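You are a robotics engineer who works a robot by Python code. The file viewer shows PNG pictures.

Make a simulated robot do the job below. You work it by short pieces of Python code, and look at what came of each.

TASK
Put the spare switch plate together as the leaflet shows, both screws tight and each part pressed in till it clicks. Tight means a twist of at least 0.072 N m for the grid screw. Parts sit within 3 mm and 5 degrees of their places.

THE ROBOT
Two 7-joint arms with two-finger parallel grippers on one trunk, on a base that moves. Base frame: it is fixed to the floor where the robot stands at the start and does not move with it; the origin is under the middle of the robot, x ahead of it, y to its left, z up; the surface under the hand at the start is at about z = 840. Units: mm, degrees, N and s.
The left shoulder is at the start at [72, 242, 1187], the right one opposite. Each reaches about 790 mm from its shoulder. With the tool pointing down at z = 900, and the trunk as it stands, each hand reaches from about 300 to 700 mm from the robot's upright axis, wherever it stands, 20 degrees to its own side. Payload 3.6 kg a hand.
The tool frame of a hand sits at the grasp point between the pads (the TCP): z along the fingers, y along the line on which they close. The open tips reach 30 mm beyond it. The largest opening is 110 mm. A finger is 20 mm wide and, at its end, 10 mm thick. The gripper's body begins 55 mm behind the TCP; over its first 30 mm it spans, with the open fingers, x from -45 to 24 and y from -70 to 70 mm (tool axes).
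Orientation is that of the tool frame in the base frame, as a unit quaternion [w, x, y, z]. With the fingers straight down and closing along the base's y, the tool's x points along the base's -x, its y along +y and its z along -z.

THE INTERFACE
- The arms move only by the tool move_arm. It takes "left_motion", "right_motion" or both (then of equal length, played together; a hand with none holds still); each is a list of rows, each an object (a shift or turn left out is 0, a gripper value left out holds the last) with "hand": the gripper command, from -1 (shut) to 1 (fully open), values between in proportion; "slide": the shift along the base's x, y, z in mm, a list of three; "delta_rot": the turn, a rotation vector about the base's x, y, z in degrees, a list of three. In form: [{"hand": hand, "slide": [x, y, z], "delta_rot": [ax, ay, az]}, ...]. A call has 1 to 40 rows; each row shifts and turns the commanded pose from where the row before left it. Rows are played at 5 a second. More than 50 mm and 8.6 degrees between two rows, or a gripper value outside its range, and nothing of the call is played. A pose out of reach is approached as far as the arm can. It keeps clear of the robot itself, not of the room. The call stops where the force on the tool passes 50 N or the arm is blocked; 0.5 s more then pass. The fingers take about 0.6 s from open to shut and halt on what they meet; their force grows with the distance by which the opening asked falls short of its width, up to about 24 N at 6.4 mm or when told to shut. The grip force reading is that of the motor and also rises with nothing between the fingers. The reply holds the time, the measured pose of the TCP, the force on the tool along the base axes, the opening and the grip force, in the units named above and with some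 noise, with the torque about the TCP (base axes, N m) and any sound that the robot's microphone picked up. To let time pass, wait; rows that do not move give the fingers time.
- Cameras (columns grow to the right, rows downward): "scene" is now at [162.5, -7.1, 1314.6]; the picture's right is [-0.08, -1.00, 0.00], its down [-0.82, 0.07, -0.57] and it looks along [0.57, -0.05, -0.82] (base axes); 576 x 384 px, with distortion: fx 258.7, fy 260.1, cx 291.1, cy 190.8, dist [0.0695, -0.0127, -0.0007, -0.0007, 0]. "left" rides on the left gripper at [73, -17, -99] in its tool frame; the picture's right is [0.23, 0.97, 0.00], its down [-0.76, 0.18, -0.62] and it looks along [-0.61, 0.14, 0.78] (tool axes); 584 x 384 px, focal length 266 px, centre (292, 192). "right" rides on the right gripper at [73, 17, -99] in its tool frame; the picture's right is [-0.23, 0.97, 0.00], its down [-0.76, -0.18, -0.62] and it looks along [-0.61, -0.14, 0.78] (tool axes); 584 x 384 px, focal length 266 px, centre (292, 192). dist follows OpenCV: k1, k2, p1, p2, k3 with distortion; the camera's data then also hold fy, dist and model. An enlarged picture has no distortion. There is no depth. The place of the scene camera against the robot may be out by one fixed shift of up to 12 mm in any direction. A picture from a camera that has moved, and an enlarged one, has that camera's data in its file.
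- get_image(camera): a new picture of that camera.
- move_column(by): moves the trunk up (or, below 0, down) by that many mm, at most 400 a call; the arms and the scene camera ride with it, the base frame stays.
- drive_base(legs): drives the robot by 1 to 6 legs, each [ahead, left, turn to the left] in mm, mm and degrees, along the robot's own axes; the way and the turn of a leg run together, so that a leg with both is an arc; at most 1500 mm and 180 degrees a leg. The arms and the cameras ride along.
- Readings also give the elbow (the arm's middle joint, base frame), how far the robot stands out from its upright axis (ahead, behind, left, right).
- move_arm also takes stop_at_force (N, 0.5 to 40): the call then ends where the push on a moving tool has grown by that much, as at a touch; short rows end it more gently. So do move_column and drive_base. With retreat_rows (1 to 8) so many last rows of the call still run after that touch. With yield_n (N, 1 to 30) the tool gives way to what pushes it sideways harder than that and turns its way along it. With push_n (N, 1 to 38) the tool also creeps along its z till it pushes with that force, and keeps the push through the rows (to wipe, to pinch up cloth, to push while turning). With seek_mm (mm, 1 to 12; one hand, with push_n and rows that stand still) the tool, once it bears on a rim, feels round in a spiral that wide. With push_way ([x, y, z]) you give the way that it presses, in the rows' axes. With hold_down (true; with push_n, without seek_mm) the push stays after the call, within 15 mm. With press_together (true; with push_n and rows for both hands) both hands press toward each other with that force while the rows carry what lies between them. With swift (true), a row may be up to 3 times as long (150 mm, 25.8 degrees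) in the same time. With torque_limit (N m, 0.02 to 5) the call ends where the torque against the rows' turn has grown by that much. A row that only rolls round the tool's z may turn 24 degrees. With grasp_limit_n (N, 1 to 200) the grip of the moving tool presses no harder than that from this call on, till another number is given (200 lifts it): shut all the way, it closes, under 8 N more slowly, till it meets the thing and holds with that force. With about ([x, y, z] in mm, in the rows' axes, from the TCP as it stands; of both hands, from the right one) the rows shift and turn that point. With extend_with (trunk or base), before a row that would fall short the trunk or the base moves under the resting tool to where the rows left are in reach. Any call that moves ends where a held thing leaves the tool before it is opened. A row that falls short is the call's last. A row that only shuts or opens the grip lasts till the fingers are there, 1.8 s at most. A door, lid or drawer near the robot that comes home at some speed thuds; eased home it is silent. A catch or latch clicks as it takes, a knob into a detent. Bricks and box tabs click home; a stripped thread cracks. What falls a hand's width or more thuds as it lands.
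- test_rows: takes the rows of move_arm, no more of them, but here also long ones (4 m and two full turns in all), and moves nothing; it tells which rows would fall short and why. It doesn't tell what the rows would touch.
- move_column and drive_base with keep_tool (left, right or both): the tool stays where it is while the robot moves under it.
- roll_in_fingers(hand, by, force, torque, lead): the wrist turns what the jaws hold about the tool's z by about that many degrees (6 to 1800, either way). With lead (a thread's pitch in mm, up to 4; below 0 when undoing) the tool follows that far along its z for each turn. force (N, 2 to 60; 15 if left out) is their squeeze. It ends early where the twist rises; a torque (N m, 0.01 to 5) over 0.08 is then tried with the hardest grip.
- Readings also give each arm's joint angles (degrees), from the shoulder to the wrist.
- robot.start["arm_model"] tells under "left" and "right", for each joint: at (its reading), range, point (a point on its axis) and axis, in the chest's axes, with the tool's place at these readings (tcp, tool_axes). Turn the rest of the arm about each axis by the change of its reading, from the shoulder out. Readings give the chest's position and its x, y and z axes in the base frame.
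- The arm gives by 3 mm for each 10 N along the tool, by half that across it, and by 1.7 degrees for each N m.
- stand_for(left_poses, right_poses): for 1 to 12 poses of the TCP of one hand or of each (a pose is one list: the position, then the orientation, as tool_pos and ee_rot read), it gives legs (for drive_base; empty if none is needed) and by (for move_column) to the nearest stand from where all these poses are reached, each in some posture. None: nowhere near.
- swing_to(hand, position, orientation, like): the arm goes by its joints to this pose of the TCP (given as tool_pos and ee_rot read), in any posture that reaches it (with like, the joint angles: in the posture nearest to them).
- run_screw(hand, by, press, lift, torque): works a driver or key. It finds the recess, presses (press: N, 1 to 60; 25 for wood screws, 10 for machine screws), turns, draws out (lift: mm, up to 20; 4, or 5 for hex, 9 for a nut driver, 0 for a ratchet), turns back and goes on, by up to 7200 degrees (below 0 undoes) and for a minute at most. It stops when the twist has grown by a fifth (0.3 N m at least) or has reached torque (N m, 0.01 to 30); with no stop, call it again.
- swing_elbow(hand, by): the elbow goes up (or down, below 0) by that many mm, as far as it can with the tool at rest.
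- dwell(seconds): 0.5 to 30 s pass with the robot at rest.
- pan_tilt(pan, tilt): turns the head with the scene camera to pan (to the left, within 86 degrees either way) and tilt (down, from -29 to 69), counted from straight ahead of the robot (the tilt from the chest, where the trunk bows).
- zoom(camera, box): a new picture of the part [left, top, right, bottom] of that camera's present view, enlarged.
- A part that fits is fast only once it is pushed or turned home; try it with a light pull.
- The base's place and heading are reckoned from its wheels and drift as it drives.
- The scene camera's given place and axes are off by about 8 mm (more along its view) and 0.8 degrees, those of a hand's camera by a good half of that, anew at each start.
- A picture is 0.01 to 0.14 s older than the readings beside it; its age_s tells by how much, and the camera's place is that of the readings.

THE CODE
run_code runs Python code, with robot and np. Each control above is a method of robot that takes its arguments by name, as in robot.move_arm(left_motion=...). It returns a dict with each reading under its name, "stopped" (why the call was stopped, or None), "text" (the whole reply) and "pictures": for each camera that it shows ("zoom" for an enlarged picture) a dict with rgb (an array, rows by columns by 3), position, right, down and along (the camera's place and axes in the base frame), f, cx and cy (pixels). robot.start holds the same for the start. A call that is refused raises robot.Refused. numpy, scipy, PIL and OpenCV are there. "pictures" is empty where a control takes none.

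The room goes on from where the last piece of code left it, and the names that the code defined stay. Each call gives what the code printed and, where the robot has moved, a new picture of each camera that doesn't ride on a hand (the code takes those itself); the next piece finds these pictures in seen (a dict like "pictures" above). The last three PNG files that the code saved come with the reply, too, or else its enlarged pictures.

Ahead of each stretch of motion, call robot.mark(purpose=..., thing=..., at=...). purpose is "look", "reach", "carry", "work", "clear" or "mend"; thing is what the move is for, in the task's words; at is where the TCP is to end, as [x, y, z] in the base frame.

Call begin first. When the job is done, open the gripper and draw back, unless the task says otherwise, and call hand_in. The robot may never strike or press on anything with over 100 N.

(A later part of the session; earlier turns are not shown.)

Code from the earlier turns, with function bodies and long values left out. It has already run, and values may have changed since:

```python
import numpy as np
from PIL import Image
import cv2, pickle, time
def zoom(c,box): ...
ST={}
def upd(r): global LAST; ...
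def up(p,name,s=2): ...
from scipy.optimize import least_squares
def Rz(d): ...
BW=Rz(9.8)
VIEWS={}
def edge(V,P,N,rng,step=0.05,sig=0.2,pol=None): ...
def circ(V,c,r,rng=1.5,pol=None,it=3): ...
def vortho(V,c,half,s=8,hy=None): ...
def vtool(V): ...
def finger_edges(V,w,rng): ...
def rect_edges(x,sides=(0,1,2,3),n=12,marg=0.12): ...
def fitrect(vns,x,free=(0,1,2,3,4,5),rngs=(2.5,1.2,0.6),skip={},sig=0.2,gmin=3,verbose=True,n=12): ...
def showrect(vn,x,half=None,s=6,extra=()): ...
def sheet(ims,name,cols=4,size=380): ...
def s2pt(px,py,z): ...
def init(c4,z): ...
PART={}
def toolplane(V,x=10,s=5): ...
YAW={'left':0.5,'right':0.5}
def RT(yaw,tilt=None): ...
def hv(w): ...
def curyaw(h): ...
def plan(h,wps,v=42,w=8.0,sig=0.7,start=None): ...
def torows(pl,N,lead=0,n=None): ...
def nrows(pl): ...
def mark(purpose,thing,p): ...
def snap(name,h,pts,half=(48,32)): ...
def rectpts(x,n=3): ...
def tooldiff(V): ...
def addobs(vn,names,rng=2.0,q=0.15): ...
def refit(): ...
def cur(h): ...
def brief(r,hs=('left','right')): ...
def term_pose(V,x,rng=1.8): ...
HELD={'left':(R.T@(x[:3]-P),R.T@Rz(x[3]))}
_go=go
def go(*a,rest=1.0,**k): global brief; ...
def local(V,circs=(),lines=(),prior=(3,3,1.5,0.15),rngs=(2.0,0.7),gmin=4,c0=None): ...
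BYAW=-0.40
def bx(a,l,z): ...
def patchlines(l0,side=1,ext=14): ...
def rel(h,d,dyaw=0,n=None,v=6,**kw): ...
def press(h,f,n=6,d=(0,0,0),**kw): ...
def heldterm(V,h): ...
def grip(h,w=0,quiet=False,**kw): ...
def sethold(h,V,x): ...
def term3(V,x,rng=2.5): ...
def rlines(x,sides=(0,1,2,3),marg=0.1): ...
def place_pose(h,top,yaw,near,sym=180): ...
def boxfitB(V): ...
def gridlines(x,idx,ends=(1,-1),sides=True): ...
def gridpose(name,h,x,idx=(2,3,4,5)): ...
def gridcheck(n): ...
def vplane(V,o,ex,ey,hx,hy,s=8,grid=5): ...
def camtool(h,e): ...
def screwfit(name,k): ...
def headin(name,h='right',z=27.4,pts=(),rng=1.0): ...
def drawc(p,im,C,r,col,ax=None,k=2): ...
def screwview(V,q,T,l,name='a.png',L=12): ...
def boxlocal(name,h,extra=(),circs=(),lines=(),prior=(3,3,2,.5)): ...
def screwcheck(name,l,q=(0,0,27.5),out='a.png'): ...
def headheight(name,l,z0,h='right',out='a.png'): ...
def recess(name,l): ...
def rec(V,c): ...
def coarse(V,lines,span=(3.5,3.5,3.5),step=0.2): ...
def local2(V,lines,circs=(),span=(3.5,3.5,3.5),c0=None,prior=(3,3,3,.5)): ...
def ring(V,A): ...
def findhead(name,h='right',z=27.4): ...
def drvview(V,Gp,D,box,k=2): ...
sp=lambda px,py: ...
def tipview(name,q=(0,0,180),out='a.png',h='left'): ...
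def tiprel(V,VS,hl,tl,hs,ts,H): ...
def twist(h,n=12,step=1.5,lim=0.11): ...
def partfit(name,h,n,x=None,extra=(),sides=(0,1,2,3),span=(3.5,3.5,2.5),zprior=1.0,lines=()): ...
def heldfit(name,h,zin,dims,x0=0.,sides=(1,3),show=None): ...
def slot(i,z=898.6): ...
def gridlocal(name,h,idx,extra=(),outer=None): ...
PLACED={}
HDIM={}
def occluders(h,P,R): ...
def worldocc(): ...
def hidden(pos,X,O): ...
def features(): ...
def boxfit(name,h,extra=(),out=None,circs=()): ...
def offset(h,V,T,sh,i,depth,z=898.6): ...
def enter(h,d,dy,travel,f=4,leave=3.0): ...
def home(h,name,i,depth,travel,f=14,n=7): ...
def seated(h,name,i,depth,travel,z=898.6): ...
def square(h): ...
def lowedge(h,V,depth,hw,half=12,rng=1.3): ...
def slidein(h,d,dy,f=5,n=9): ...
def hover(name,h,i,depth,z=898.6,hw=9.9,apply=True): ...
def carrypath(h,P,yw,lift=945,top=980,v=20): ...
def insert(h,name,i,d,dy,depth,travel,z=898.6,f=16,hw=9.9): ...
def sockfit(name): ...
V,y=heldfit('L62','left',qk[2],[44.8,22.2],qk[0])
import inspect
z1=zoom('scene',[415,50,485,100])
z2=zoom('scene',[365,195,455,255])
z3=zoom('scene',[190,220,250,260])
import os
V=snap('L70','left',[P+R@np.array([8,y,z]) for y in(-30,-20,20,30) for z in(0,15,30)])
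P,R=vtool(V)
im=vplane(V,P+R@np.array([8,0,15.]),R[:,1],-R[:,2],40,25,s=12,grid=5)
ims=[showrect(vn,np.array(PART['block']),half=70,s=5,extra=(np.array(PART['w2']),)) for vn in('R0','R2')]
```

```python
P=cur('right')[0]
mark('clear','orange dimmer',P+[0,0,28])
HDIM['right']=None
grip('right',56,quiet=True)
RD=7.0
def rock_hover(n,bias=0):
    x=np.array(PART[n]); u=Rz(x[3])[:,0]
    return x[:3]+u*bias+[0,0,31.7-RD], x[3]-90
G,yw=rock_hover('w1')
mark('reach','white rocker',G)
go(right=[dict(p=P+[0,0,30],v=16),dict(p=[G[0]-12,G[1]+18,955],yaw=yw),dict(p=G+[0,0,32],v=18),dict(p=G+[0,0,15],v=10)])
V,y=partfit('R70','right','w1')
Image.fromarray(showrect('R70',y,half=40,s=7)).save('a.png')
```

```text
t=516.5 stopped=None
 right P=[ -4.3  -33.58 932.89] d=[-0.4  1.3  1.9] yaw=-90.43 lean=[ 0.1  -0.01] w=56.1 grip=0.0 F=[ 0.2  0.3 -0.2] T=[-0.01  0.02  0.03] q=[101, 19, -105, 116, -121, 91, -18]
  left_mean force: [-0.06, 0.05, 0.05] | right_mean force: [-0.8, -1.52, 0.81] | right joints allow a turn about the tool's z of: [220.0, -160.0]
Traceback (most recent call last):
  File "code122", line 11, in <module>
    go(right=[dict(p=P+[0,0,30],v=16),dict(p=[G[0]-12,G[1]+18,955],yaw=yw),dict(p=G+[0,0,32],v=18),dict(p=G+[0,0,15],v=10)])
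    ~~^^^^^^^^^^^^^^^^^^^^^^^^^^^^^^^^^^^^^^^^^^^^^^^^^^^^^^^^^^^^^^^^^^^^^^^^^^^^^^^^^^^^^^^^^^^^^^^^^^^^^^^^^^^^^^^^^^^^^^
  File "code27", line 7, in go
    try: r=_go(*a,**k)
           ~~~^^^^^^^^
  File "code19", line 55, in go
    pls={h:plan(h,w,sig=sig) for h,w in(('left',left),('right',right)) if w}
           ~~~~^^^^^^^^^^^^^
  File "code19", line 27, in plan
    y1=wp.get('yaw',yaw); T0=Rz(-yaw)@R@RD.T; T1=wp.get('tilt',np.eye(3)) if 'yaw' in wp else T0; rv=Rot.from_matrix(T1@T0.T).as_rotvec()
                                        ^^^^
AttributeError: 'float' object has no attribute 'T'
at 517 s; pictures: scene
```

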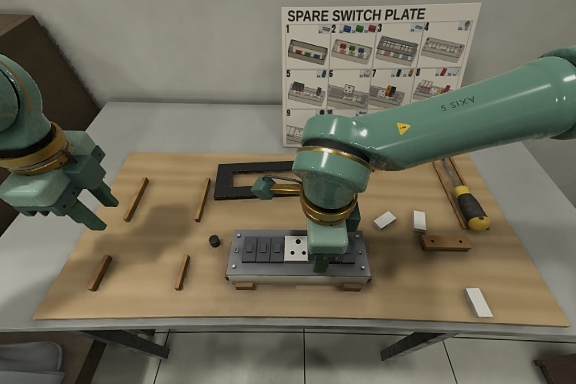

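```python
RD=np.diag([-1.,1.,-1.]); assert np.allclose(RT(-90.4),cur('right')[1],atol=.02)
RKD=7.0
def rock_hover(n,bias=0):
    x=np.array(PART[n]); u=Rz(x[3])[:,0]
    return x[:3]+u*bias+[0,0,31.7-RKD], x[3]-90
G,yw=rock_hover('w1')
mark('reach','white rocker',G)
go(right=[dict(p=P+[0,0,30],v=16),dict(p=[G[0]-12,G[1]+18,955],yaw=yw),dict(p=G+[0,0,32],v=18),dict(p=G+[0,0,15],v=10)])
V,y=partfit('R70','right','w1')
Image.fromarray(showrect('R70',y,half=40,s=7)).save('a.png')
```

```text
t=520.2 stopped=None
 right P=[  81.94 -174.96  893.53] d=[-0.3  0.6  0.6] yaw=-145.22 lean=[-0.06  0.08] w=56.1 grip=0.0 F=[-0.2 -0.2  0.5] T=[0.02 0.02 0.01] q=[94, 41, -104, 108, -125, 90, 8]
  right joints allow a turn about the tool's z of: [190.0, -190.0]
  local shift [0.08 0.05 0.16 0.25] {'l0': 0.0, 'l1': 0.0, 'l2': -0.0, 'l3': 0.0}
  coarse [ 1.3 -1.3  0.5]
  w1 [  84.19 -176.7   859.82  -55.34] in tool [ 0.86  2.77 33.71]
at 520 s; pictures: scene, a.png
```

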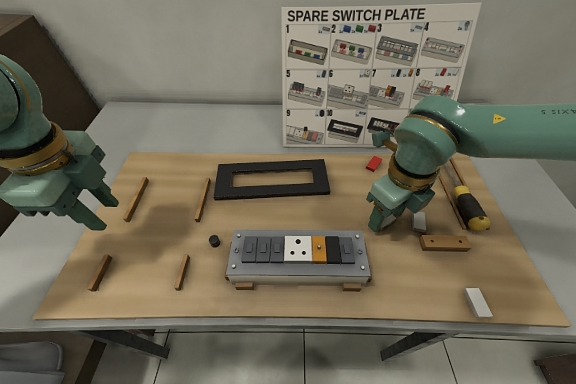

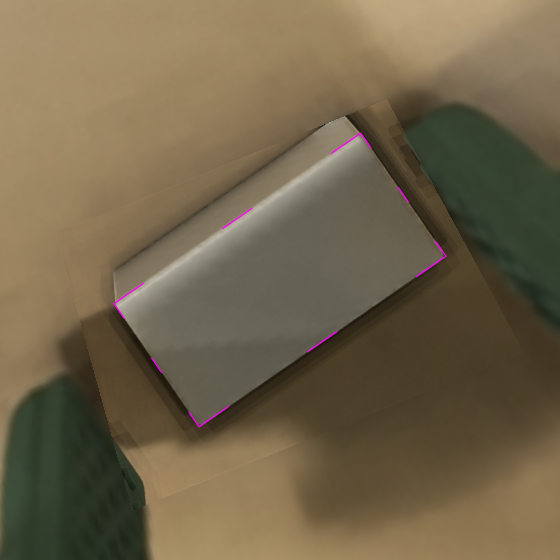

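```python
zs=[zoom('scene',b)['rgb'] for b in([280,102,335,142],[322,102,377,142])]; sheet(zs,'b.png',cols=2,size=576)
def pick_rocker(name,V,y,h='right',ybias=0.):
    P,R=vtool(V); q=R.T@(y[:3]-P); dd=R@(q-[0,ybias,31.7-RKD]); hy=np.degrees(np.arctan2(-R[0,1],R[1,1]))
    dyaw=(y[3]-90-hy+90)%180-90; print('move',dd.round(2),round(dyaw,2))
    k=BW.T; n=3
    rows=[{'slide':(k@np.array([dd[0]*f,dd[1]*f,dd[2]*g])).round(3).tolist(),'delta_rot':[0,0,float(dyaw*f)]} for f,g in((.7,.2),(.3,.4),(0,.4))]
    r=upd(robot.move_arm(**{h+'_motion':rows},stop_at_force=5)); YAW[h]+=dyaw; brief(r,[h])
    if r['stopped']: return
    grip(h,0)
    V,y=heldfit(name,h,31.7-RKD,[42.8,21.4]); Image.fromarray(showrect(name,y,half=40,s=7)).save('a.png')
    HDIM[h]=[(21.4,42.8,0,10)]
    return V,y
V,y=pick_rocker('R71',V,y)
V2,y2=partfit('R71b','right','w1',x=y,span=(1,1,1.5),zprior=2)
```

```text
move [ 2.27 -1.77 -9.01] -0.12
t=521.1 stopped=None
 right P=[  84.18 -176.59  883.41] d=[-0.3  0.3  2. ] yaw=-145.22 lean=[-0.08 -0.03] w=56.1 grip=0.0 F=[-0.8 -0.4  0.6] T=[0.02 0.04 0.02] q=[93, 41, -104, 106, -125, 88, 7]
  right joints allow a turn about the tool's z of: [190.0, -190.0]
t=522.2 stopped=None
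 right P=[  84.51 -176.53  883.28] d=[-0.4  0.3  1.8] yaw=-145.68 lean=[-0.23  0.01] w=42.7 grip=23.9 F=[-0.  -0.5 -0.7] T=[-0.01 -0.03 -0.01] q=[93, 40, -104, 106, -125, 89, 8]
  left_mean force: [0.1, 0.17, -0.1] | right_mean force: [0.03, -0.38, 0.06] | right joints allow a turn about the tool's z of: [190.0, -190.0]
  local shift [-0.11 -0.07  0.   -0.44] {'l0': 0.15, 'l1': 0.07}
right in tool [-0.63 -0.   24.7 ] turn 90.44
  local shift [-0.82 -0.28 -1.14  0.22] {'l0': 0.01, 'l1': -0.23, 'l2': 0.0, 'l3': -0.07}
  coarse [ 0.4 -0.   0.5]
  w1 [  83.47 -177.16  857.94  -55.9 ] in tool [-1.13  0.   25.34]
at 522 s; pictures: scene, b.png, a.png
```

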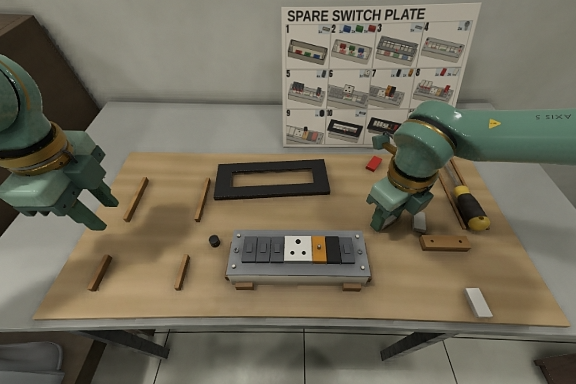

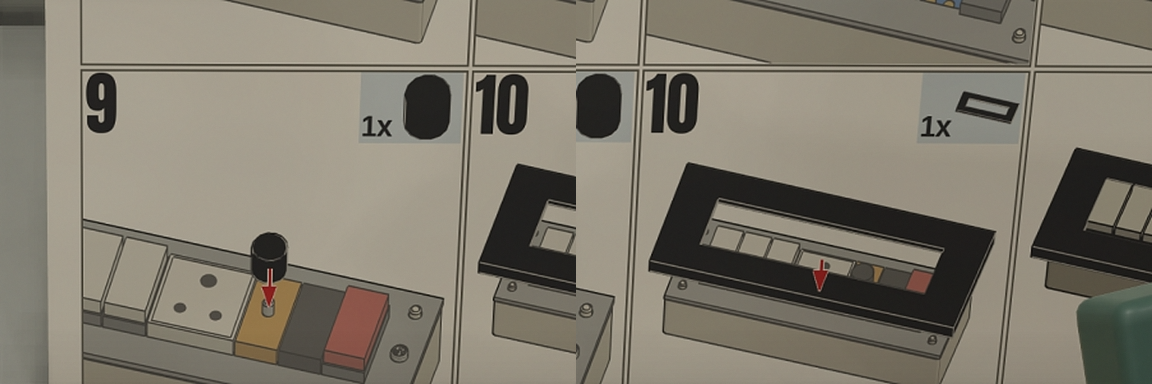

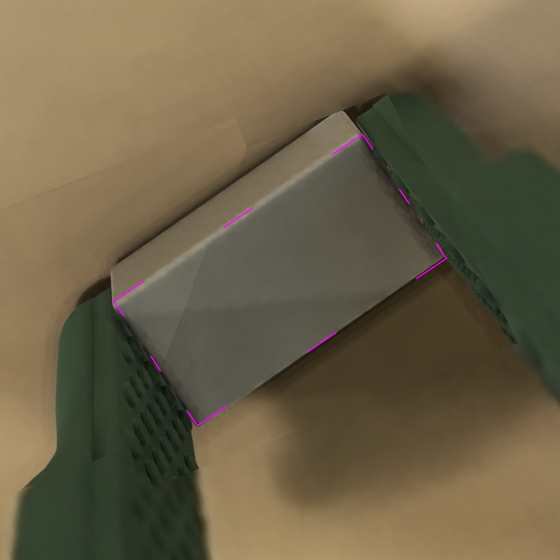

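```python
print(vtool(VIEWS['R70'])[0],vtool(VIEWS['R71'])[0],vtool(VIEWS['R71b'])[0])
V,y=heldfit('R71','right',23.5,[42.8,21.4])
```

```text
[  81.94138377 -174.96194728  893.53020421] [  84.50936642 -176.52505233  883.27534758] [  84.50936642 -176.52505233  883.27534758]
  local shift [-0.02 -0.01  0.    0.44] {'l0': 0.07, 'l1': 0.06}
right in tool [ 0.18 -0.   23.5 ] turn 89.56
at 522 s; pictures: 1672_zoom.png, 1673_zoom.png, 1674_zoom.png
```

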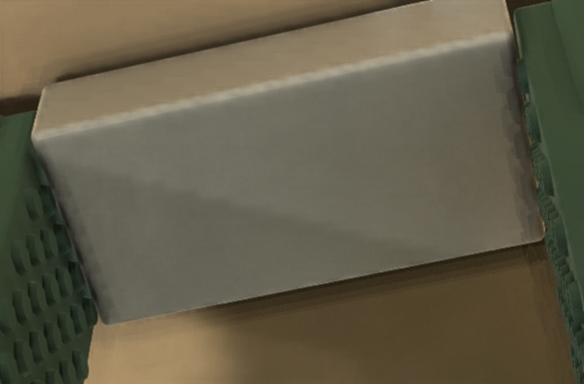

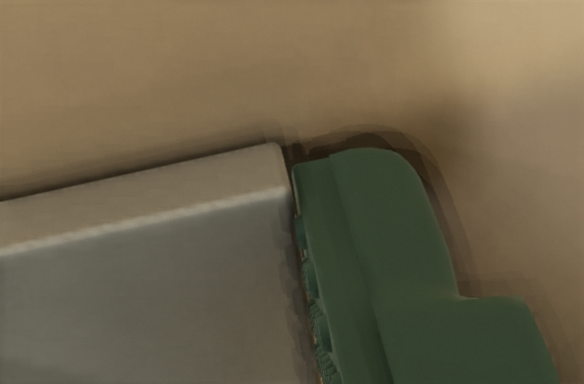

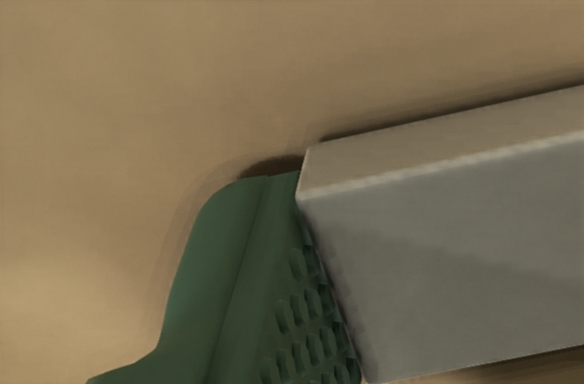

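```python
def silh(h,V,zin,w=21.4,ht=9.7,half=15):
    P,R=vtool(V); q=HELD[h][0].copy(); ys=np.linspace(-half,half,15); out=[]
    for xx,zz in((-w/2,zin),(w/2,zin+ht)):
        X=np.array([P+R@np.array([q[0]+xx,y,zz]) for y in ys]); t,g=edge(V,X,np.tile(R[:,0],(15,1)),1.0,sig=0.12)
        s=least_squares(lambda x:x[0]+x[1]*ys-t,[np.median(t),0],loss='cauchy',f_scale=.05); out.append((s.x[0],np.degrees(s.x[1])))
    print('  silhouette far/near (shift,deg)',np.round(out,2).tolist()); return out
o=silh('right',V,23.5)
HELD['right']=(np.array([0.18+(o[0][0]+o[1][0])/2,0,23.5]),RT(-90).T@Rz(0)); print(HELD['right'])
Pp,yw=place_pose('right',slot(2,911.6+5+9.7),BYAW,-90); print(Pp,yw)
mark('carry','white rocker',Pp-[0,0,9])
p=cur('right')[0]
go(right=[dict(p=[p[0],p[1],935],v=20),dict(p=[p[0]-25,p[1]+45,978]),dict(p=[Pp[0]+4,Pp[1]-12,978],yaw=yw),dict(p=Pp+[0,0,13],v=14),dict(p=Pp,v=9)])
d,dy=hover('R72','right',2,9.7,z=911.6,hw=10.7,apply=False)
```

```text
silhouette far/near (shift,deg) [[-0.06, 0.49], [-0.27, 0.37]]
(array([1.2987414e-02, 0.0000000e+00, 2.3500000e+01]), array([[-2.22044605e-16,  1.00000000e+00,  0.00000000e+00],
       [ 1.00000000e+00,  2.22044605e-16,  0.00000000e+00],
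       [ 0.00000000e+00,  0.00000000e+00, -1.00000000e+00]]))
[ -5.69574656  36.92615998 949.8       ] -90.39999999999999
t=525.9 stopped=None
 right P=[ -6.89  36.9  950.45] d=[0.2 0.3 0.2] yaw=-90.26 lean=[0.1  0.09] w=42.7 grip=24.1 F=[ 0.7 -0.8 -0.1] T=[0.01 0.03 0.01] q=[102, 6, -102, 106, -118, 93, -18]
  right joints allow a turn about the tool's z of: [220.0, -160.0]
  box fit [ 0.26 -0.82 -0.71  0.45] lines a/l 10/10 res med 0.11 80% 0.19
  low edge [-0.1 -0.1 -0.1 -0.1 -0.1 -0.1 -0.  -0.  -0.  -0.   0.   0.   0. ] [513. 496. 523. 478. 494. 506. 489. 492. 493. 478. 498. 463. 452.]
  to go [ 1.39 -0.84 -6.36] turn 0.32
at 526 s; pictures: scene, a.png
```

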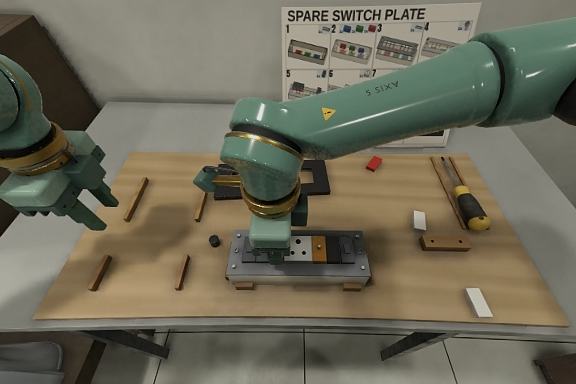

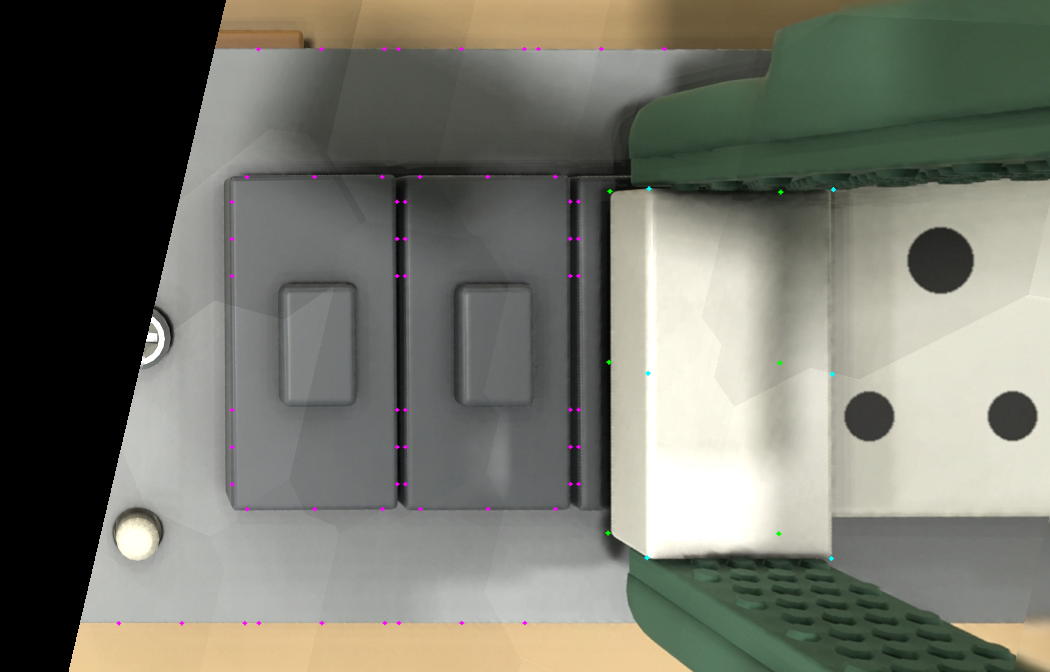

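```python
HELD['right']=(HELD['right'][0],RT(-90).T@Rz(0.44))
mark('work','white rocker',cur('right')[0]+[d[0],d[1],d[2]-4])
rel('right',[d[0],d[1],d[2]+2.2],n=2)
d,dy=hover('R73','right',2,9.7,z=911.6,hw=10.7,apply=False)
if np.hypot(d[0],d[1])<1.0:
    r=slidein('right',d,dy,f=5,n=5); time.sleep(.4); e=seated('right','R74',2,9.7,4,z=911.6)
```

```text
t=526.7 stopped=None
 right P=[ -4.12  35.89 946.41] d=[-0.5  0.8  1. ] yaw=-90.36 lean=[0.15 0.03] w=42.7 grip=24.3 F=[0.7 0.9 0.3] T=[ 0.01  0.02 -0.04] q=[101, 6, -102, 106, -118, 93, -18]
  right joints allow a turn about the tool's z of: [220.0, -160.0]
  box fit [ 1.97 -1.12 -0.53  0.43] lines a/l 9/10 res med 0.12 80% 0.18
  low edge [-0.1 -0.1 -0.1 -0.1 -0.1 -0.1 -0.  -0.  -0.  -0.   0.   0.   0. ] [457. 462. 462. 426. 410. 441. 427. 409. 410. 398. 402. 384. 412.]
  to go [ 0.3  -0.09 -2.14] turn -0.05
t=527.9 stopped=None
 right P=[ -5.44  36.24 941.41] d=[ 0.9 -0.1  2.5] yaw=-90.25 lean=[0.11 0.04] w=42.7 grip=24.0 F=[-1.  0.  6.] T=[-0.04  0.03 -0.01] q=[101, 6, -103, 105, -118, 92, -18]
  left_mean force: [-0.26, -0.07, 0.11] | right_mean force: [-0.38, -0.43, 2.58] | right joints allow a turn about the tool's z of: [220.0, -160.0]
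  box fit [ 0.05 -1.13 -1.24  0.39] lines a/l 10/6 res med 0.07 80% 0.18
  left to seat [0.26 0.47 1.85]
at 528 s; pictures: scene, a.png
```

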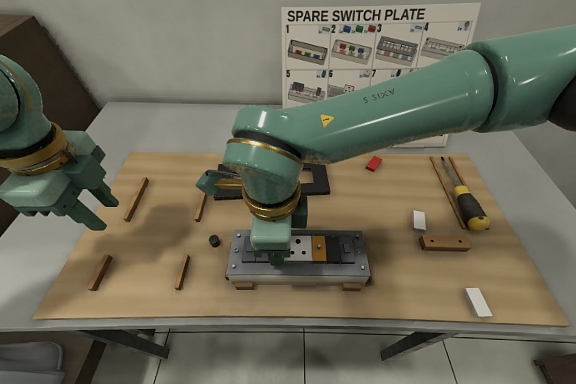

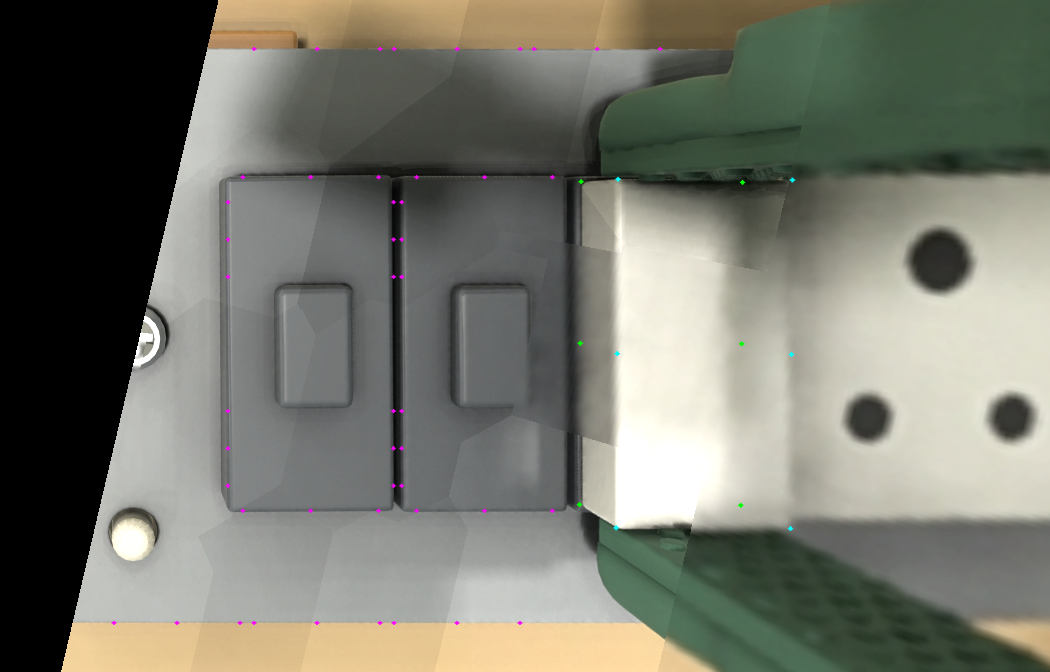

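```python
r=press('right',14,n=5); time.sleep(.5); e=seated('right','R75',2,9.7,4,z=911.6)
```

```text
t=529.1 stopped=None
 right P=[ -4.53  36.11 941.52] d=[-0.3  0.8  1.2] yaw=-90.39 lean=[ 0.32 -0.01] w=42.7 grip=23.6 F=[-1.  -1.9 14.5] T=[-0.1  -0.04 -0.02] q=[101, 6, -103, 106, -119, 92, -18]
  left_mean force: [-0.24, -0.12, 0.17] | right_mean force: [-1.69, -2.22, 11.15] | right joints allow a turn about the tool's z of: [220.0, -160.0] | heard: snap
  box fit [ 1.36 -0.92 -0.08  0.33] lines a/l 9/6 res med 0.10 80% 0.18
  left to seat [-0.01  0.09  0.8 ]
at 529 s; pictures: scene, a.png
```

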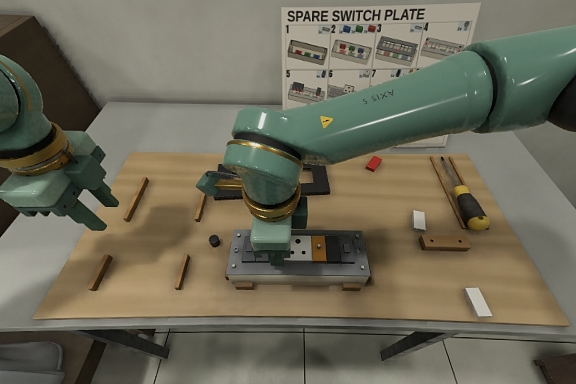

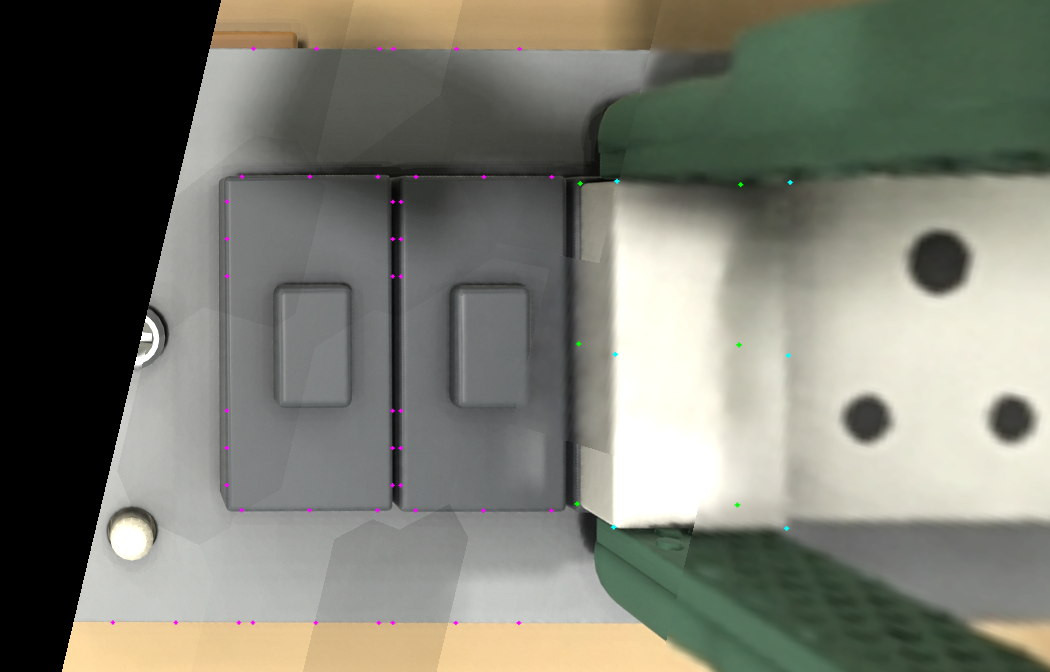

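```python
PLACED[2]=19.3; HDIM['right']=None
P=cur('right')[0]
mark('clear','white rocker',P+[0,0,28])
grip('right',52,quiet=True)
G,yw=rock_hover('w2',bias=2.5)
mark('reach','white rocker',G)
go(right=[dict(p=P+[0,0,32],v=16),dict(p=[G[0]-30,G[1]+95,972]),dict(p=[G[0]-3,G[1]+10,945],yaw=yw),dict(p=G+[0,0,35],v=18),dict(p=G+[0,0,24],v=10)])
V,y=partfit('R76','right','w2')
Image.fromarray(showrect('R76',y,half=55,s=6,extra=(np.array(PART['block'])+np.r_[y[:3]-PART['w2'][:3],0,0,0],))).save('a.png')
```

```text
t=530.5 stopped=None
 right P=[ -4.56  36.36 941.58] d=[-0.3  0.8  1.1] yaw=-90.38 lean=[ 0.27 -0.05] w=51.5 grip=0.1 F=[-0.4  0.3  0.1] T=[-0.01 -0.04  0.04] q=[101, 6, -103, 106, -119, 92, -17]
  left_mean force: [-0.39, -0.16, 0.22] | right_mean force: [-0.51, -0.16, 0.19] | right joints allow a turn about the tool's z of: [220.0, -160.0]
t=533.8 stopped=None
 right P=[  84.45 -244.71  901.31] d=[-0.1 -0.1  1.2] yaw=-104.12 lean=[-0.16  0.33] w=51.5 grip=0.1 F=[0.2 0.  0.4] T=[ 0.01 -0.03  0.02] q=[101, 50, -112, 109, -118, 84, -41]
  right joints allow a turn about the tool's z of: [240.0, -130.0]
  local shift [-0.15 -0.13 -0.34  0.11] {'l0': 0.01, 'l1': -0.04, 'l2': -0.0, 'l3': -0.05}
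  coarse [ 0.7 -0.3 -0.3]
  w2 [  82.9  -244.16  858.43  -13.85] in tool [-0.06 -1.46 42.89]
at 534 s; pictures: scene, a.png
```

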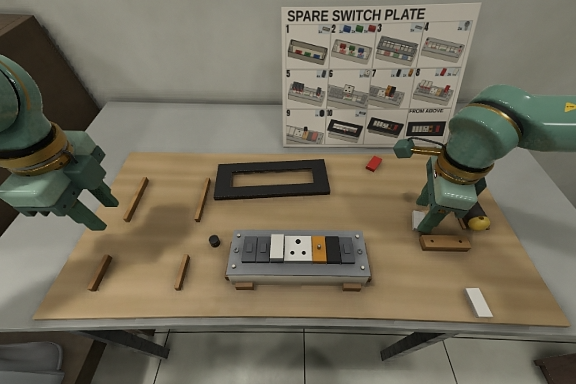

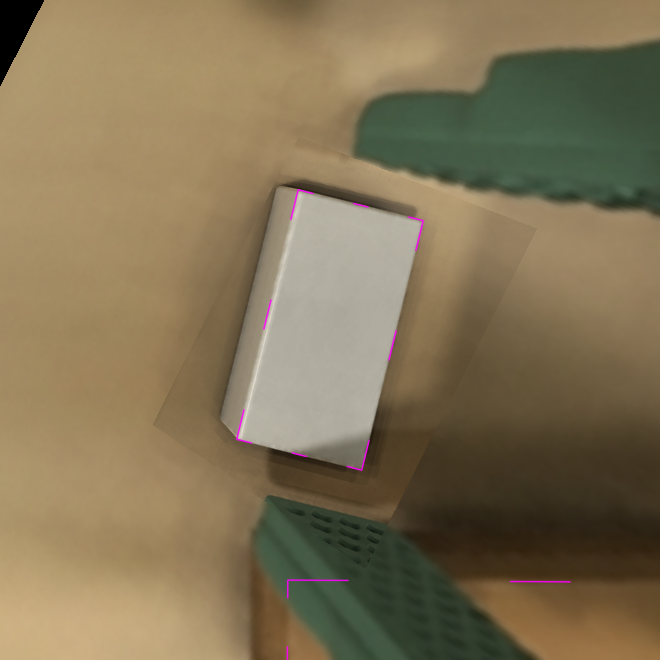

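```python
def pick_rocker(name,V,y,h='right',ybias=0.,depth=RKD-.4):
    P,R=vtool(V); q=R.T@(y[:3]-P); dd=R@(q-[0,ybias,31.7-depth]); hy=np.degrees(np.arctan2(-R[0,1],R[1,1]))
    dyaw=(y[3]-90-hy+90)%180-90; print('move',dd.round(2),round(dyaw,2))
    k=BW.T; fr=((.7,.2),(.3,.4),(0,.4)) if dd[2]>-13 else ((.7,.15),(.3,.3),(0,.3),(0,.25))
    rows=[{'slide':(k@np.array([dd[0]*f,dd[1]*f,dd[2]*g])).round(3).tolist(),'delta_rot':[0,0,float(dyaw*f)]} for f,g in fr]
    r=upd(robot.move_arm(**{h+'_motion':rows},stop_at_force=5)); YAW[h]+=dyaw; brief(r,[h])
    if r['stopped']: return
    P1=cur(h)[0]
    grip(h,0); P2,R2=cur(h)
    zin=((P1[2]+P2[2])/2-y[2]+(q[2]+dd[2]))/2*1.0; zin=(2*zin+((P1[2]+P2[2])/2-859.2))/3; print('  zin',round(zin,2))
    V,y=heldfit(name,h,zin,[42.8,21.4]); o=silh(h,V,zin)
    HELD[h]=(np.array([HELD[h][0][0]+(o[0][0]+o[1][0])/2,0,zin]),RT(-90).T@Rz((o[0][1]+o[1][1])/2)); print('  held',HELD[h][0].round(2))
    Image.fromarray(showrect(name,y,half=40,s=7)).save('b.png')
    HDIM[h]=[(21.4,42.8,0,10)]
    return V,y
def carry_rocker(name,i,via):
    Pp,yw=place_pose('right',slot(i,911.6+5+9.7+(7 if any(PLACED.get(j,0)>15 for j in(i-1,i+1)) else 0)),BYAW,-90); print(Pp,yw)
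    mark('carry','white rocker' if i<3 else 'red rocker',np.r_[Pp[:2],941.5])
    p=cur('right')[0]
    return [dict(p=[p[0],p[1],935],v=20)]+via+[dict(p=[Pp[0]+3,Pp[1]-10,980],yaw=yw),dict(p=Pp+[0,0,10],v=14),dict(p=Pp,v=9)]
res=pick_rocker('R77',V,y,ybias=-2.0)
if res and abs(ST['right_width']-42.7)<.6:
    p=cur('right')[0]
    go(right=carry_rocker('R78',1,[dict(p=[p[0]-22,p[1]+70,980])]))
    d,dy=hover('R78','right',1,9.7,z=911.6,hw=10.7,apply=False)
```

```text
move [  0.46  -0.09 -17.79] 0.26
t=535.0 stopped=None
 right P=[  86.49 -244.97  882.41] d=[-0.4  0.8  3.2] yaw=-103.53 lean=[-0.25  0.29] w=51.5 grip=0.0 F=[-0.3 -0.1  0.5] T=[-0.04  0.01  0.01] q=[99, 50, -112, 107, -119, 82, -41]
  right joints allow a turn about the tool's z of: [240.0, -140.0]
t=536.0 stopped=None
 right P=[  85.94 -243.43  884.5 ] d=[ 0.2 -0.6  1.5] yaw=-103.43 lean=[0.28 0.38] w=42.8 grip=23.8 F=[-0.1  0.4 -0.6] T=[-0.03 -0.01  0.  ] q=[99, 50, -112, 108, -120, 82, -40]
  left_mean force: [0.29, 0.14, -0.12] | right_mean force: [0.18, -0.1, -0.06] | right joints allow a turn about the tool's z of: [240.0, -140.0]
  zin 24.79
  local shift [-0.   -0.   -0.   -0.37] {'l0': -0.07, 'l1': -0.06}
right in tool [-1.04  0.   24.79] turn 90.37
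  silhouette far/near (shift,deg) [[-0.01, -0.18], [-0.06, -0.02]]
  held [-1.08  0.   24.79]
[ -5.52737026  61.31686232 958.09277611] -90.29874254908036
t=539.6 stopped=None
 right P=[ -5.54  60.09 957.2 ] d=[-2.   2.1  1.7] yaw=-90.53 lean=[-0.02 -0.23] w=42.8 grip=24.2 F=[-1.1  0.3 -0.2] T=[-0.04  0.01  0.02] q=[102, 2, -101, 102, -116, 94, -18]
  right joints allow a turn about the tool's z of: [220.0, -150.0]
  box fit [ 2.2  -1.01 -0.7   0.1 ] lines a/l 6/11 res med 0.11 80% 0.16
  low edge [0.1 0.1 0.1 0.1 0.1 0.  0.1 0.  0.  0.  0.  0.  0. ] [458. 528. 472. 518. 506. 466. 494. 493. 514. 503. 496. 536. 536.]
  to go [  2.23   0.36 -11.81] turn 0.33
at 540 s; pictures: scene, b.png, a.png
```

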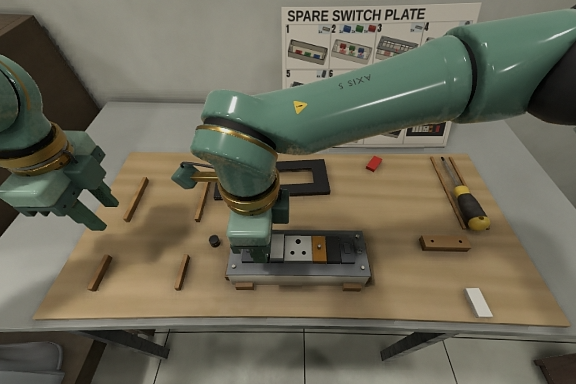

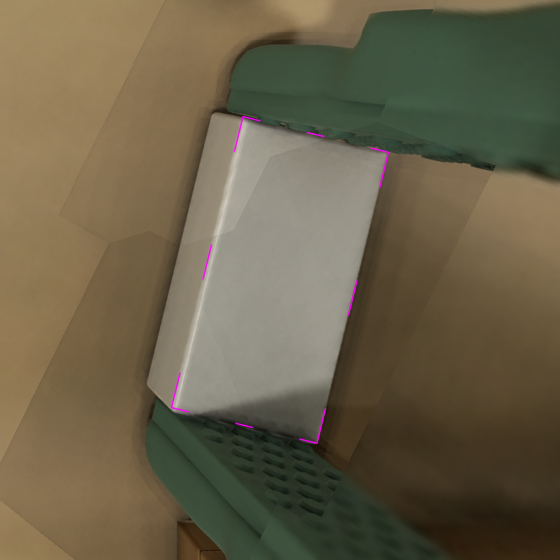

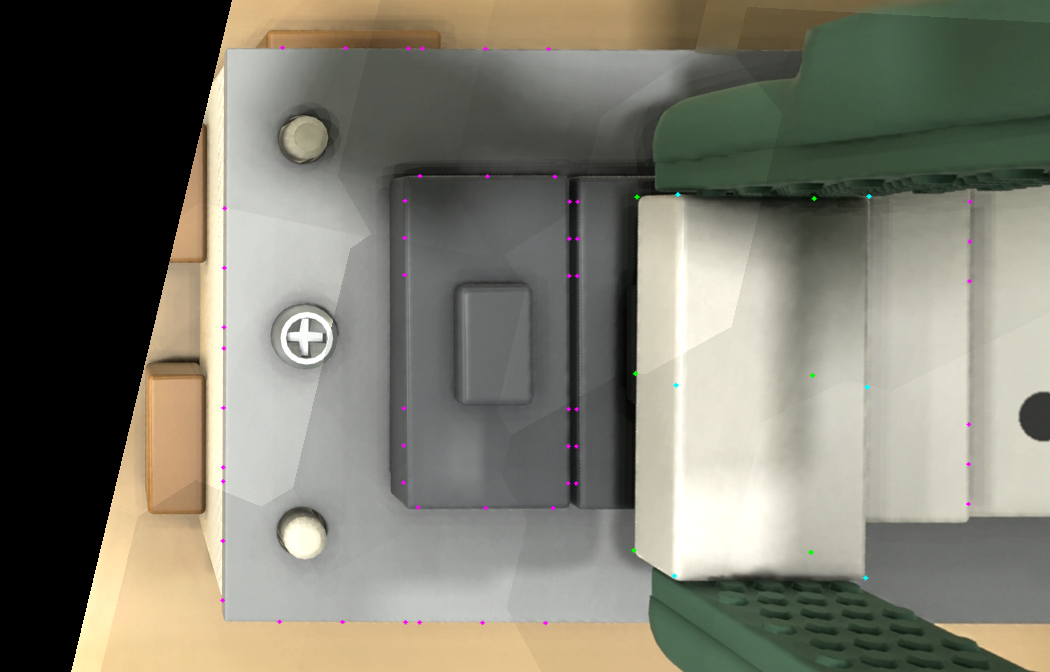

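```python
def seat_rocker(i,d,dy,tag,thing):
    h='right'; mark('work',thing,cur(h)[0]+[d[0],d[1],d[2]-3])
    k=BW.T; dz=d[2]+2.4
    rows=[{'slide':(k@np.array([d[0],d[1],max(dz,-2.)])).round(3).tolist(),'delta_rot':[0,0,float(dy)]}]; YAW[h]+=dy; dz-=max(dz,-2.)
    n=int(np.ceil(-dz/4)); rows+=[{'slide':[0,0,float(dz/n)]} for _ in range(n)]
    r=upd(robot.move_arm(right_motion=rows,stop_at_force=4)); time.sleep(1.0); brief(r,[h])
    d,dy=hover(tag+'a',h,i,9.7,z=911.6,hw=10.7,apply=False)
    if np.hypot(d[0],d[1])>1.3 or r['stopped']: return d,dy
    r=slidein(h,d,dy,f=5,n=5); time.sleep(.4); e=seated(h,tag+'b',i,9.7,4,z=911.6)
    if e[2]<2.7 and np.hypot(e[0],e[1])<.9 and 'snap' not in r['text']:
        r=press(h,14,n=5); time.sleep(.5); e=seated(h,tag+'c',i,9.7,4,z=911.6)
    return e
e=seat_rocker(1,d,dy,'R79','white rocker')
```

```text
t=540.7 stopped=None
 right P=[ -4.47  61.29 947.28] d=[ 0.2 -0.7  1.3] yaw=-90.50 lean=[-0.01 -0.22] w=42.8 grip=24.3 F=[ 0.  -0.2  0.5] T=[ 0.03 -0.02  0.  ] q=[101, 2, -102, 101, -117, 93, -18]
  right joints allow a turn about the tool's z of: [220.0, -150.0]
  box fit [ 0.35 -0.38 -0.89  0.23] lines a/l 6/10 res med 0.10 80% 0.12
  low edge [0.1 0.1 0.1 0.1 0.1 0.1 0.1 0.1 0.  0.1 0.  0.  0. ] [490. 527. 499. 512. 524. 516. 530. 494. 499. 513. 488. 506. 486.]
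  to go [-0.7  -0.23 -2.08] turn 0.43
t=541.9 stopped=None
 right P=[ -3.64  61.   943.4 ] d=[-0.9 -1.4 -0.5] yaw=-90.09 lean=[-0.12 -0.36] w=42.8 grip=23.9 F=[ 0.5 -2.7  1.5] T=[-0.07 -0.01 -0.02] q=[101, 2, -102, 101, -117, 93, -18]
  left_mean force: [-0.25, -0.11, -0.18] | right_mean force: [-0.25, -0.9, 1.35] | right joints allow a turn about the tool's z of: [220.0, -150.0]
  box fit [1.92 0.14 0.88 0.15] lines a/l 6/8 res med 0.07 80% 0.11
  left to seat [-0.1  -0.67  0.44]
t=543.1 stopped=None
 right P=[ -3.67  59.76 940.74] d=[-0.5  1.4  1.9] yaw=-89.99 lean=[-0.18 -0.53] w=42.8 grip=24.2 F=[ 0.6 -5.4 14.7] T=[-0.17  0.07  0.  ] q=[101, 1, -103, 100, -117, 93, -19]
  left_mean force: [0.18, 0.13, -0.01] | right_mean force: [-0.79, -3.24, 10.96] | right joints allow a turn about the tool's z of: [220.0, -160.0] | heard: snap
  box fit [ 1.69 -0.87 -0.65  0.04] lines a/l 6/8 res med 0.10 80% 0.15
  left to seat [ 0.07 -1.01 -0.7 ]
at 543 s; pictures: scene, a.png
```

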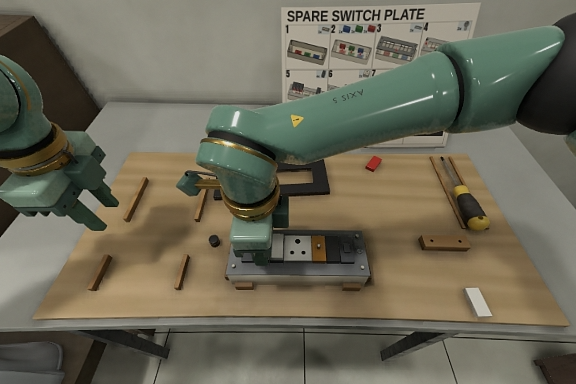

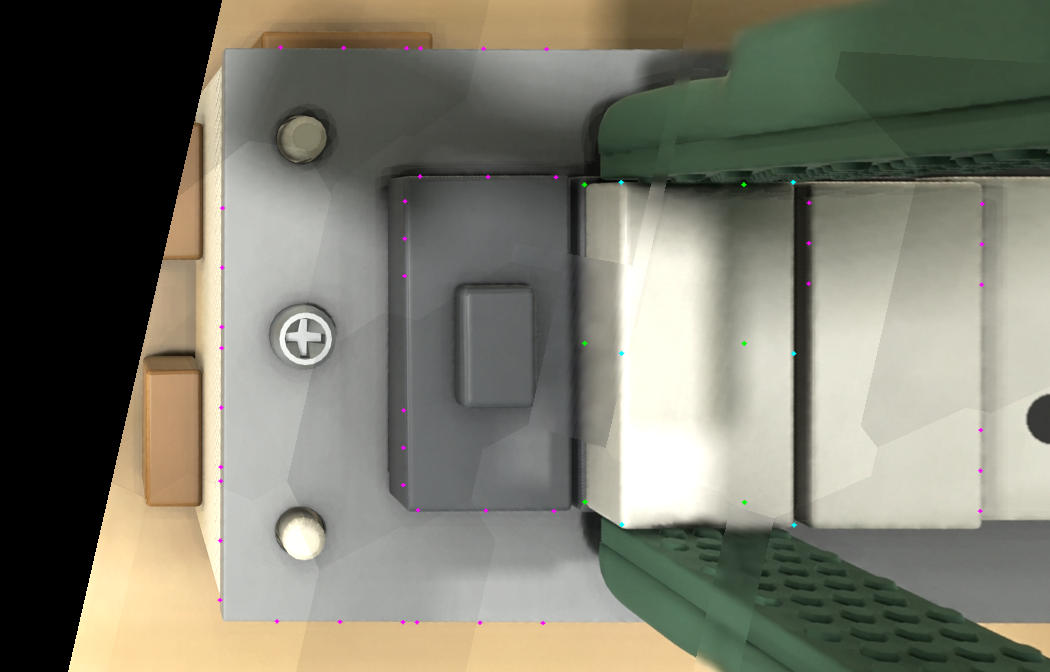

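```python
PLACED[1]=19.3; HDIM['right']=None
P=cur('right')[0]
mark('clear','white rocker',P+[0,0,28])
grip('right',55,quiet=True)
G,yw=rock_hover('w3')
mark('reach','white rocker',G)
go(right=[dict(p=P+[0,0,32],v=16),dict(p=[G[0]+32,G[1]+170,972]),dict(p=[G[0]+3,G[1]+14,942],yaw=yw),dict(p=G+[0,0,32],v=18),dict(p=G+[0,0,20],v=10)])
V,y=partfit('R80','right','w3')
Image.fromarray(showrect('R80',y,half=45,s=6)).save('a.png')
```

```text
t=544.2 stopped=None
 right P=[ -3.59  61.18 940.37] d=[0.1 0.1 2.1] yaw=-89.91 lean=[-0.33 -0.6 ] w=54.7 grip=0.1 F=[ 0.2  0.3 -1. ] T=[-0.04 -0.03  0.01] q=[101, 1, -103, 100, -117, 93, -19]
  left_mean force: [-0.09, 0.25, 0.12] | right_mean force: [0.09, -0.26, 0.55] | right joints allow a turn about the tool's z of: [220.0, -150.0]
t=547.5 stopped=None
 right P=[ -70.2  -289.75  899.3 ] d=[ 0.2 -0.7  0.7] yaw=-87.19 lean=[0.27 0.34] w=54.7 grip=0.0 F=[-0.1  0.6 -0.7] T=[ 0.01 -0.01  0.  ] q=[107, 75, -124, 142, -135, 85, -48]
  right joints allow a turn about the tool's z of: [220.0, -130.0]
  local shift [ 0.03 -0.13 -0.25  0.02] {'l0': 0.04, 'l1': -0.04, 'l2': 0.03, 'l3': -0.04}
  coarse [ 2.7 -1.1 -0.7]
  w3 [ -67.76 -290.47  858.32    2.58] in tool [-1.08  2.19 40.98]
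at 548 s; pictures: scene, a.png
```

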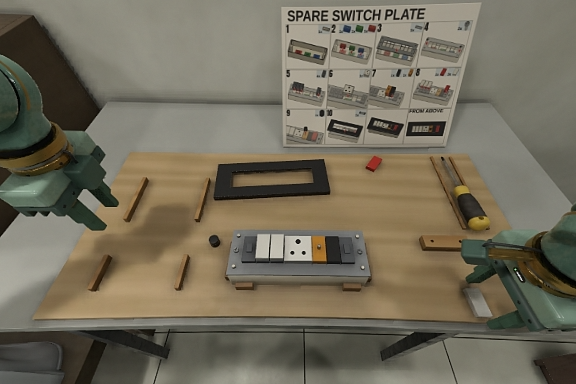

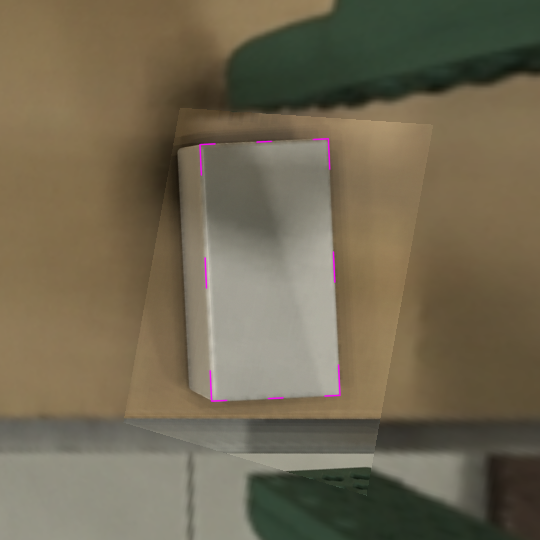

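```python
def pick_rocker(name,V,y,h='right',ybias=0.,depth=RKD-.8,other=None):
    P,R=vtool(V); q=R.T@(y[:3]-P); dd=R@(q-[0,ybias,31.7-depth]); hy=np.degrees(np.arctan2(-R[0,1],R[1,1]))
    dyaw=(y[3]-90-hy+90)%180-90; print('move',dd.round(2),round(dyaw,2))
    k=BW.T; fr=((.7,.2),(.3,.4),(0,.4)) if dd[2]>-13 else ((.7,.15),(.3,.3),(0,.3),(0,.25))
    rows=[{'slide':(k@np.array([dd[0]*f,dd[1]*f,dd[2]*g])).round(3).tolist(),'delta_rot':[0,0,float(dyaw*f)]} for f,g in fr]
    r=upd(robot.move_arm(**{h+'_motion':rows},stop_at_force=5)); YAW[h]+=dyaw; brief(r,[h])
    if r['stopped']: return
    P1=cur(h)[0]
    grip(h,0); P2,R2=cur(h)
    return hold_rocker(name,h,.5*((P1[2]+P2[2])/2-860)+.5*(q[2]+dd[2]-1.6))
def hold_rocker(name,h,zin):
    print('  zin',round(zin,2))
    V,y=heldfit(name,h,zin,[42.8,21.4]); o=silh(h,V,zin)
    HELD[h]=(np.array([HELD[h][0][0]+(o[0][0]+o[1][0])/2,0,zin]),RT(-90).T@Rz((o[0][1]+o[1][1])/2)); print('  held',HELD[h][0].round(2))
    Image.fromarray(showrect(name,y,half=40,s=7)).save('b.png')
    HDIM[h]=[(21.4,42.8,0,10)]
    return V,y
res=pick_rocker('R81',V,y)
if res and abs(ST['right_width']-42.7)<.6:
    p=cur('right')[0]
    go(right=carry_rocker('R82',0,[dict(p=[p[0]+14,p[1]+80,980])]))
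    d,dy=hover('R82','right',0,9.7,z=911.6,hw=10.7,apply=False)
```

```text
move [  2.32  -0.88 -15.48] -0.23
t=548.7 stopped=None
 right P=[ -69.53 -291.28  883.9 ] d=[-0.7  1.4  0.1] yaw=-87.33 lean=[0.08 0.38] w=54.7 grip=0.1 F=[ 0.2  0.1 -0.1] T=[ 0.03 -0.   -0.01] q=[104, 74, -125, 140, -136, 83, -46]
  right joints allow a turn about the tool's z of: [220.0, -130.0]
t=549.8 stopped=None
 right P=[ -69.5  -291.25  883.88] d=[-0.7  1.4  0.1] yaw=-87.33 lean=[0.09 0.39] w=42.5 grip=24.2 F=[ 0.4 -0.5  1.1] T=[0.   0.   0.01] q=[104, 74, -125, 140, -136, 83, -46]
  left_mean force: [0.15, -0.09, -0.28] | right_mean force: [-0.05, 0.19, 0.06] | right joints allow a turn about the tool's z of: [220.0, -130.0]
  zin 23.9
  local shift [-0.    0.02 -0.    0.03] {'l0': -0.1, 'l1': -0.1}
right in tool [ 1.02  0.   23.9 ] turn 89.97
  silhouette far/near (shift,deg) [[0.04, 0.2], [-0.43, 0.28]]
  held [ 0.82  0.   23.9 ]
[ -5.37958966  82.71462389 957.1964232 ] -90.64436845392946
t=553.4 stopped=None
 right P=[ -4.62  83.35 957.04] d=[-0.9  0.6  1.5] yaw=-90.70 lean=[-0.2   0.02] w=42.5 grip=24.0 F=[-0.8 -0.  -0.2] T=[-0.01 -0.04  0.01] q=[103, -2, -101, 97, -114, 93, -18]
  right joints allow a turn about the tool's z of: [220.0, -150.0]
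  box fit [1.29 0.16 0.49 0.21] lines a/l 3/10 res med 0.11 80% 0.24
  low edge [-0.2 -0.2 -0.2 -0.2 -0.2 -0.2 -0.2 -0.2 -0.2 -0.1 -0.1 -0.1 -0.1] [609. 579. 567. 604. 602. 579. 554. 512. 487. 480. 501. 537. 533.]
  to go [  0.65  -0.49 -11.35] turn 0.27
at 553 s; pictures: scene, b.png, a.png
```

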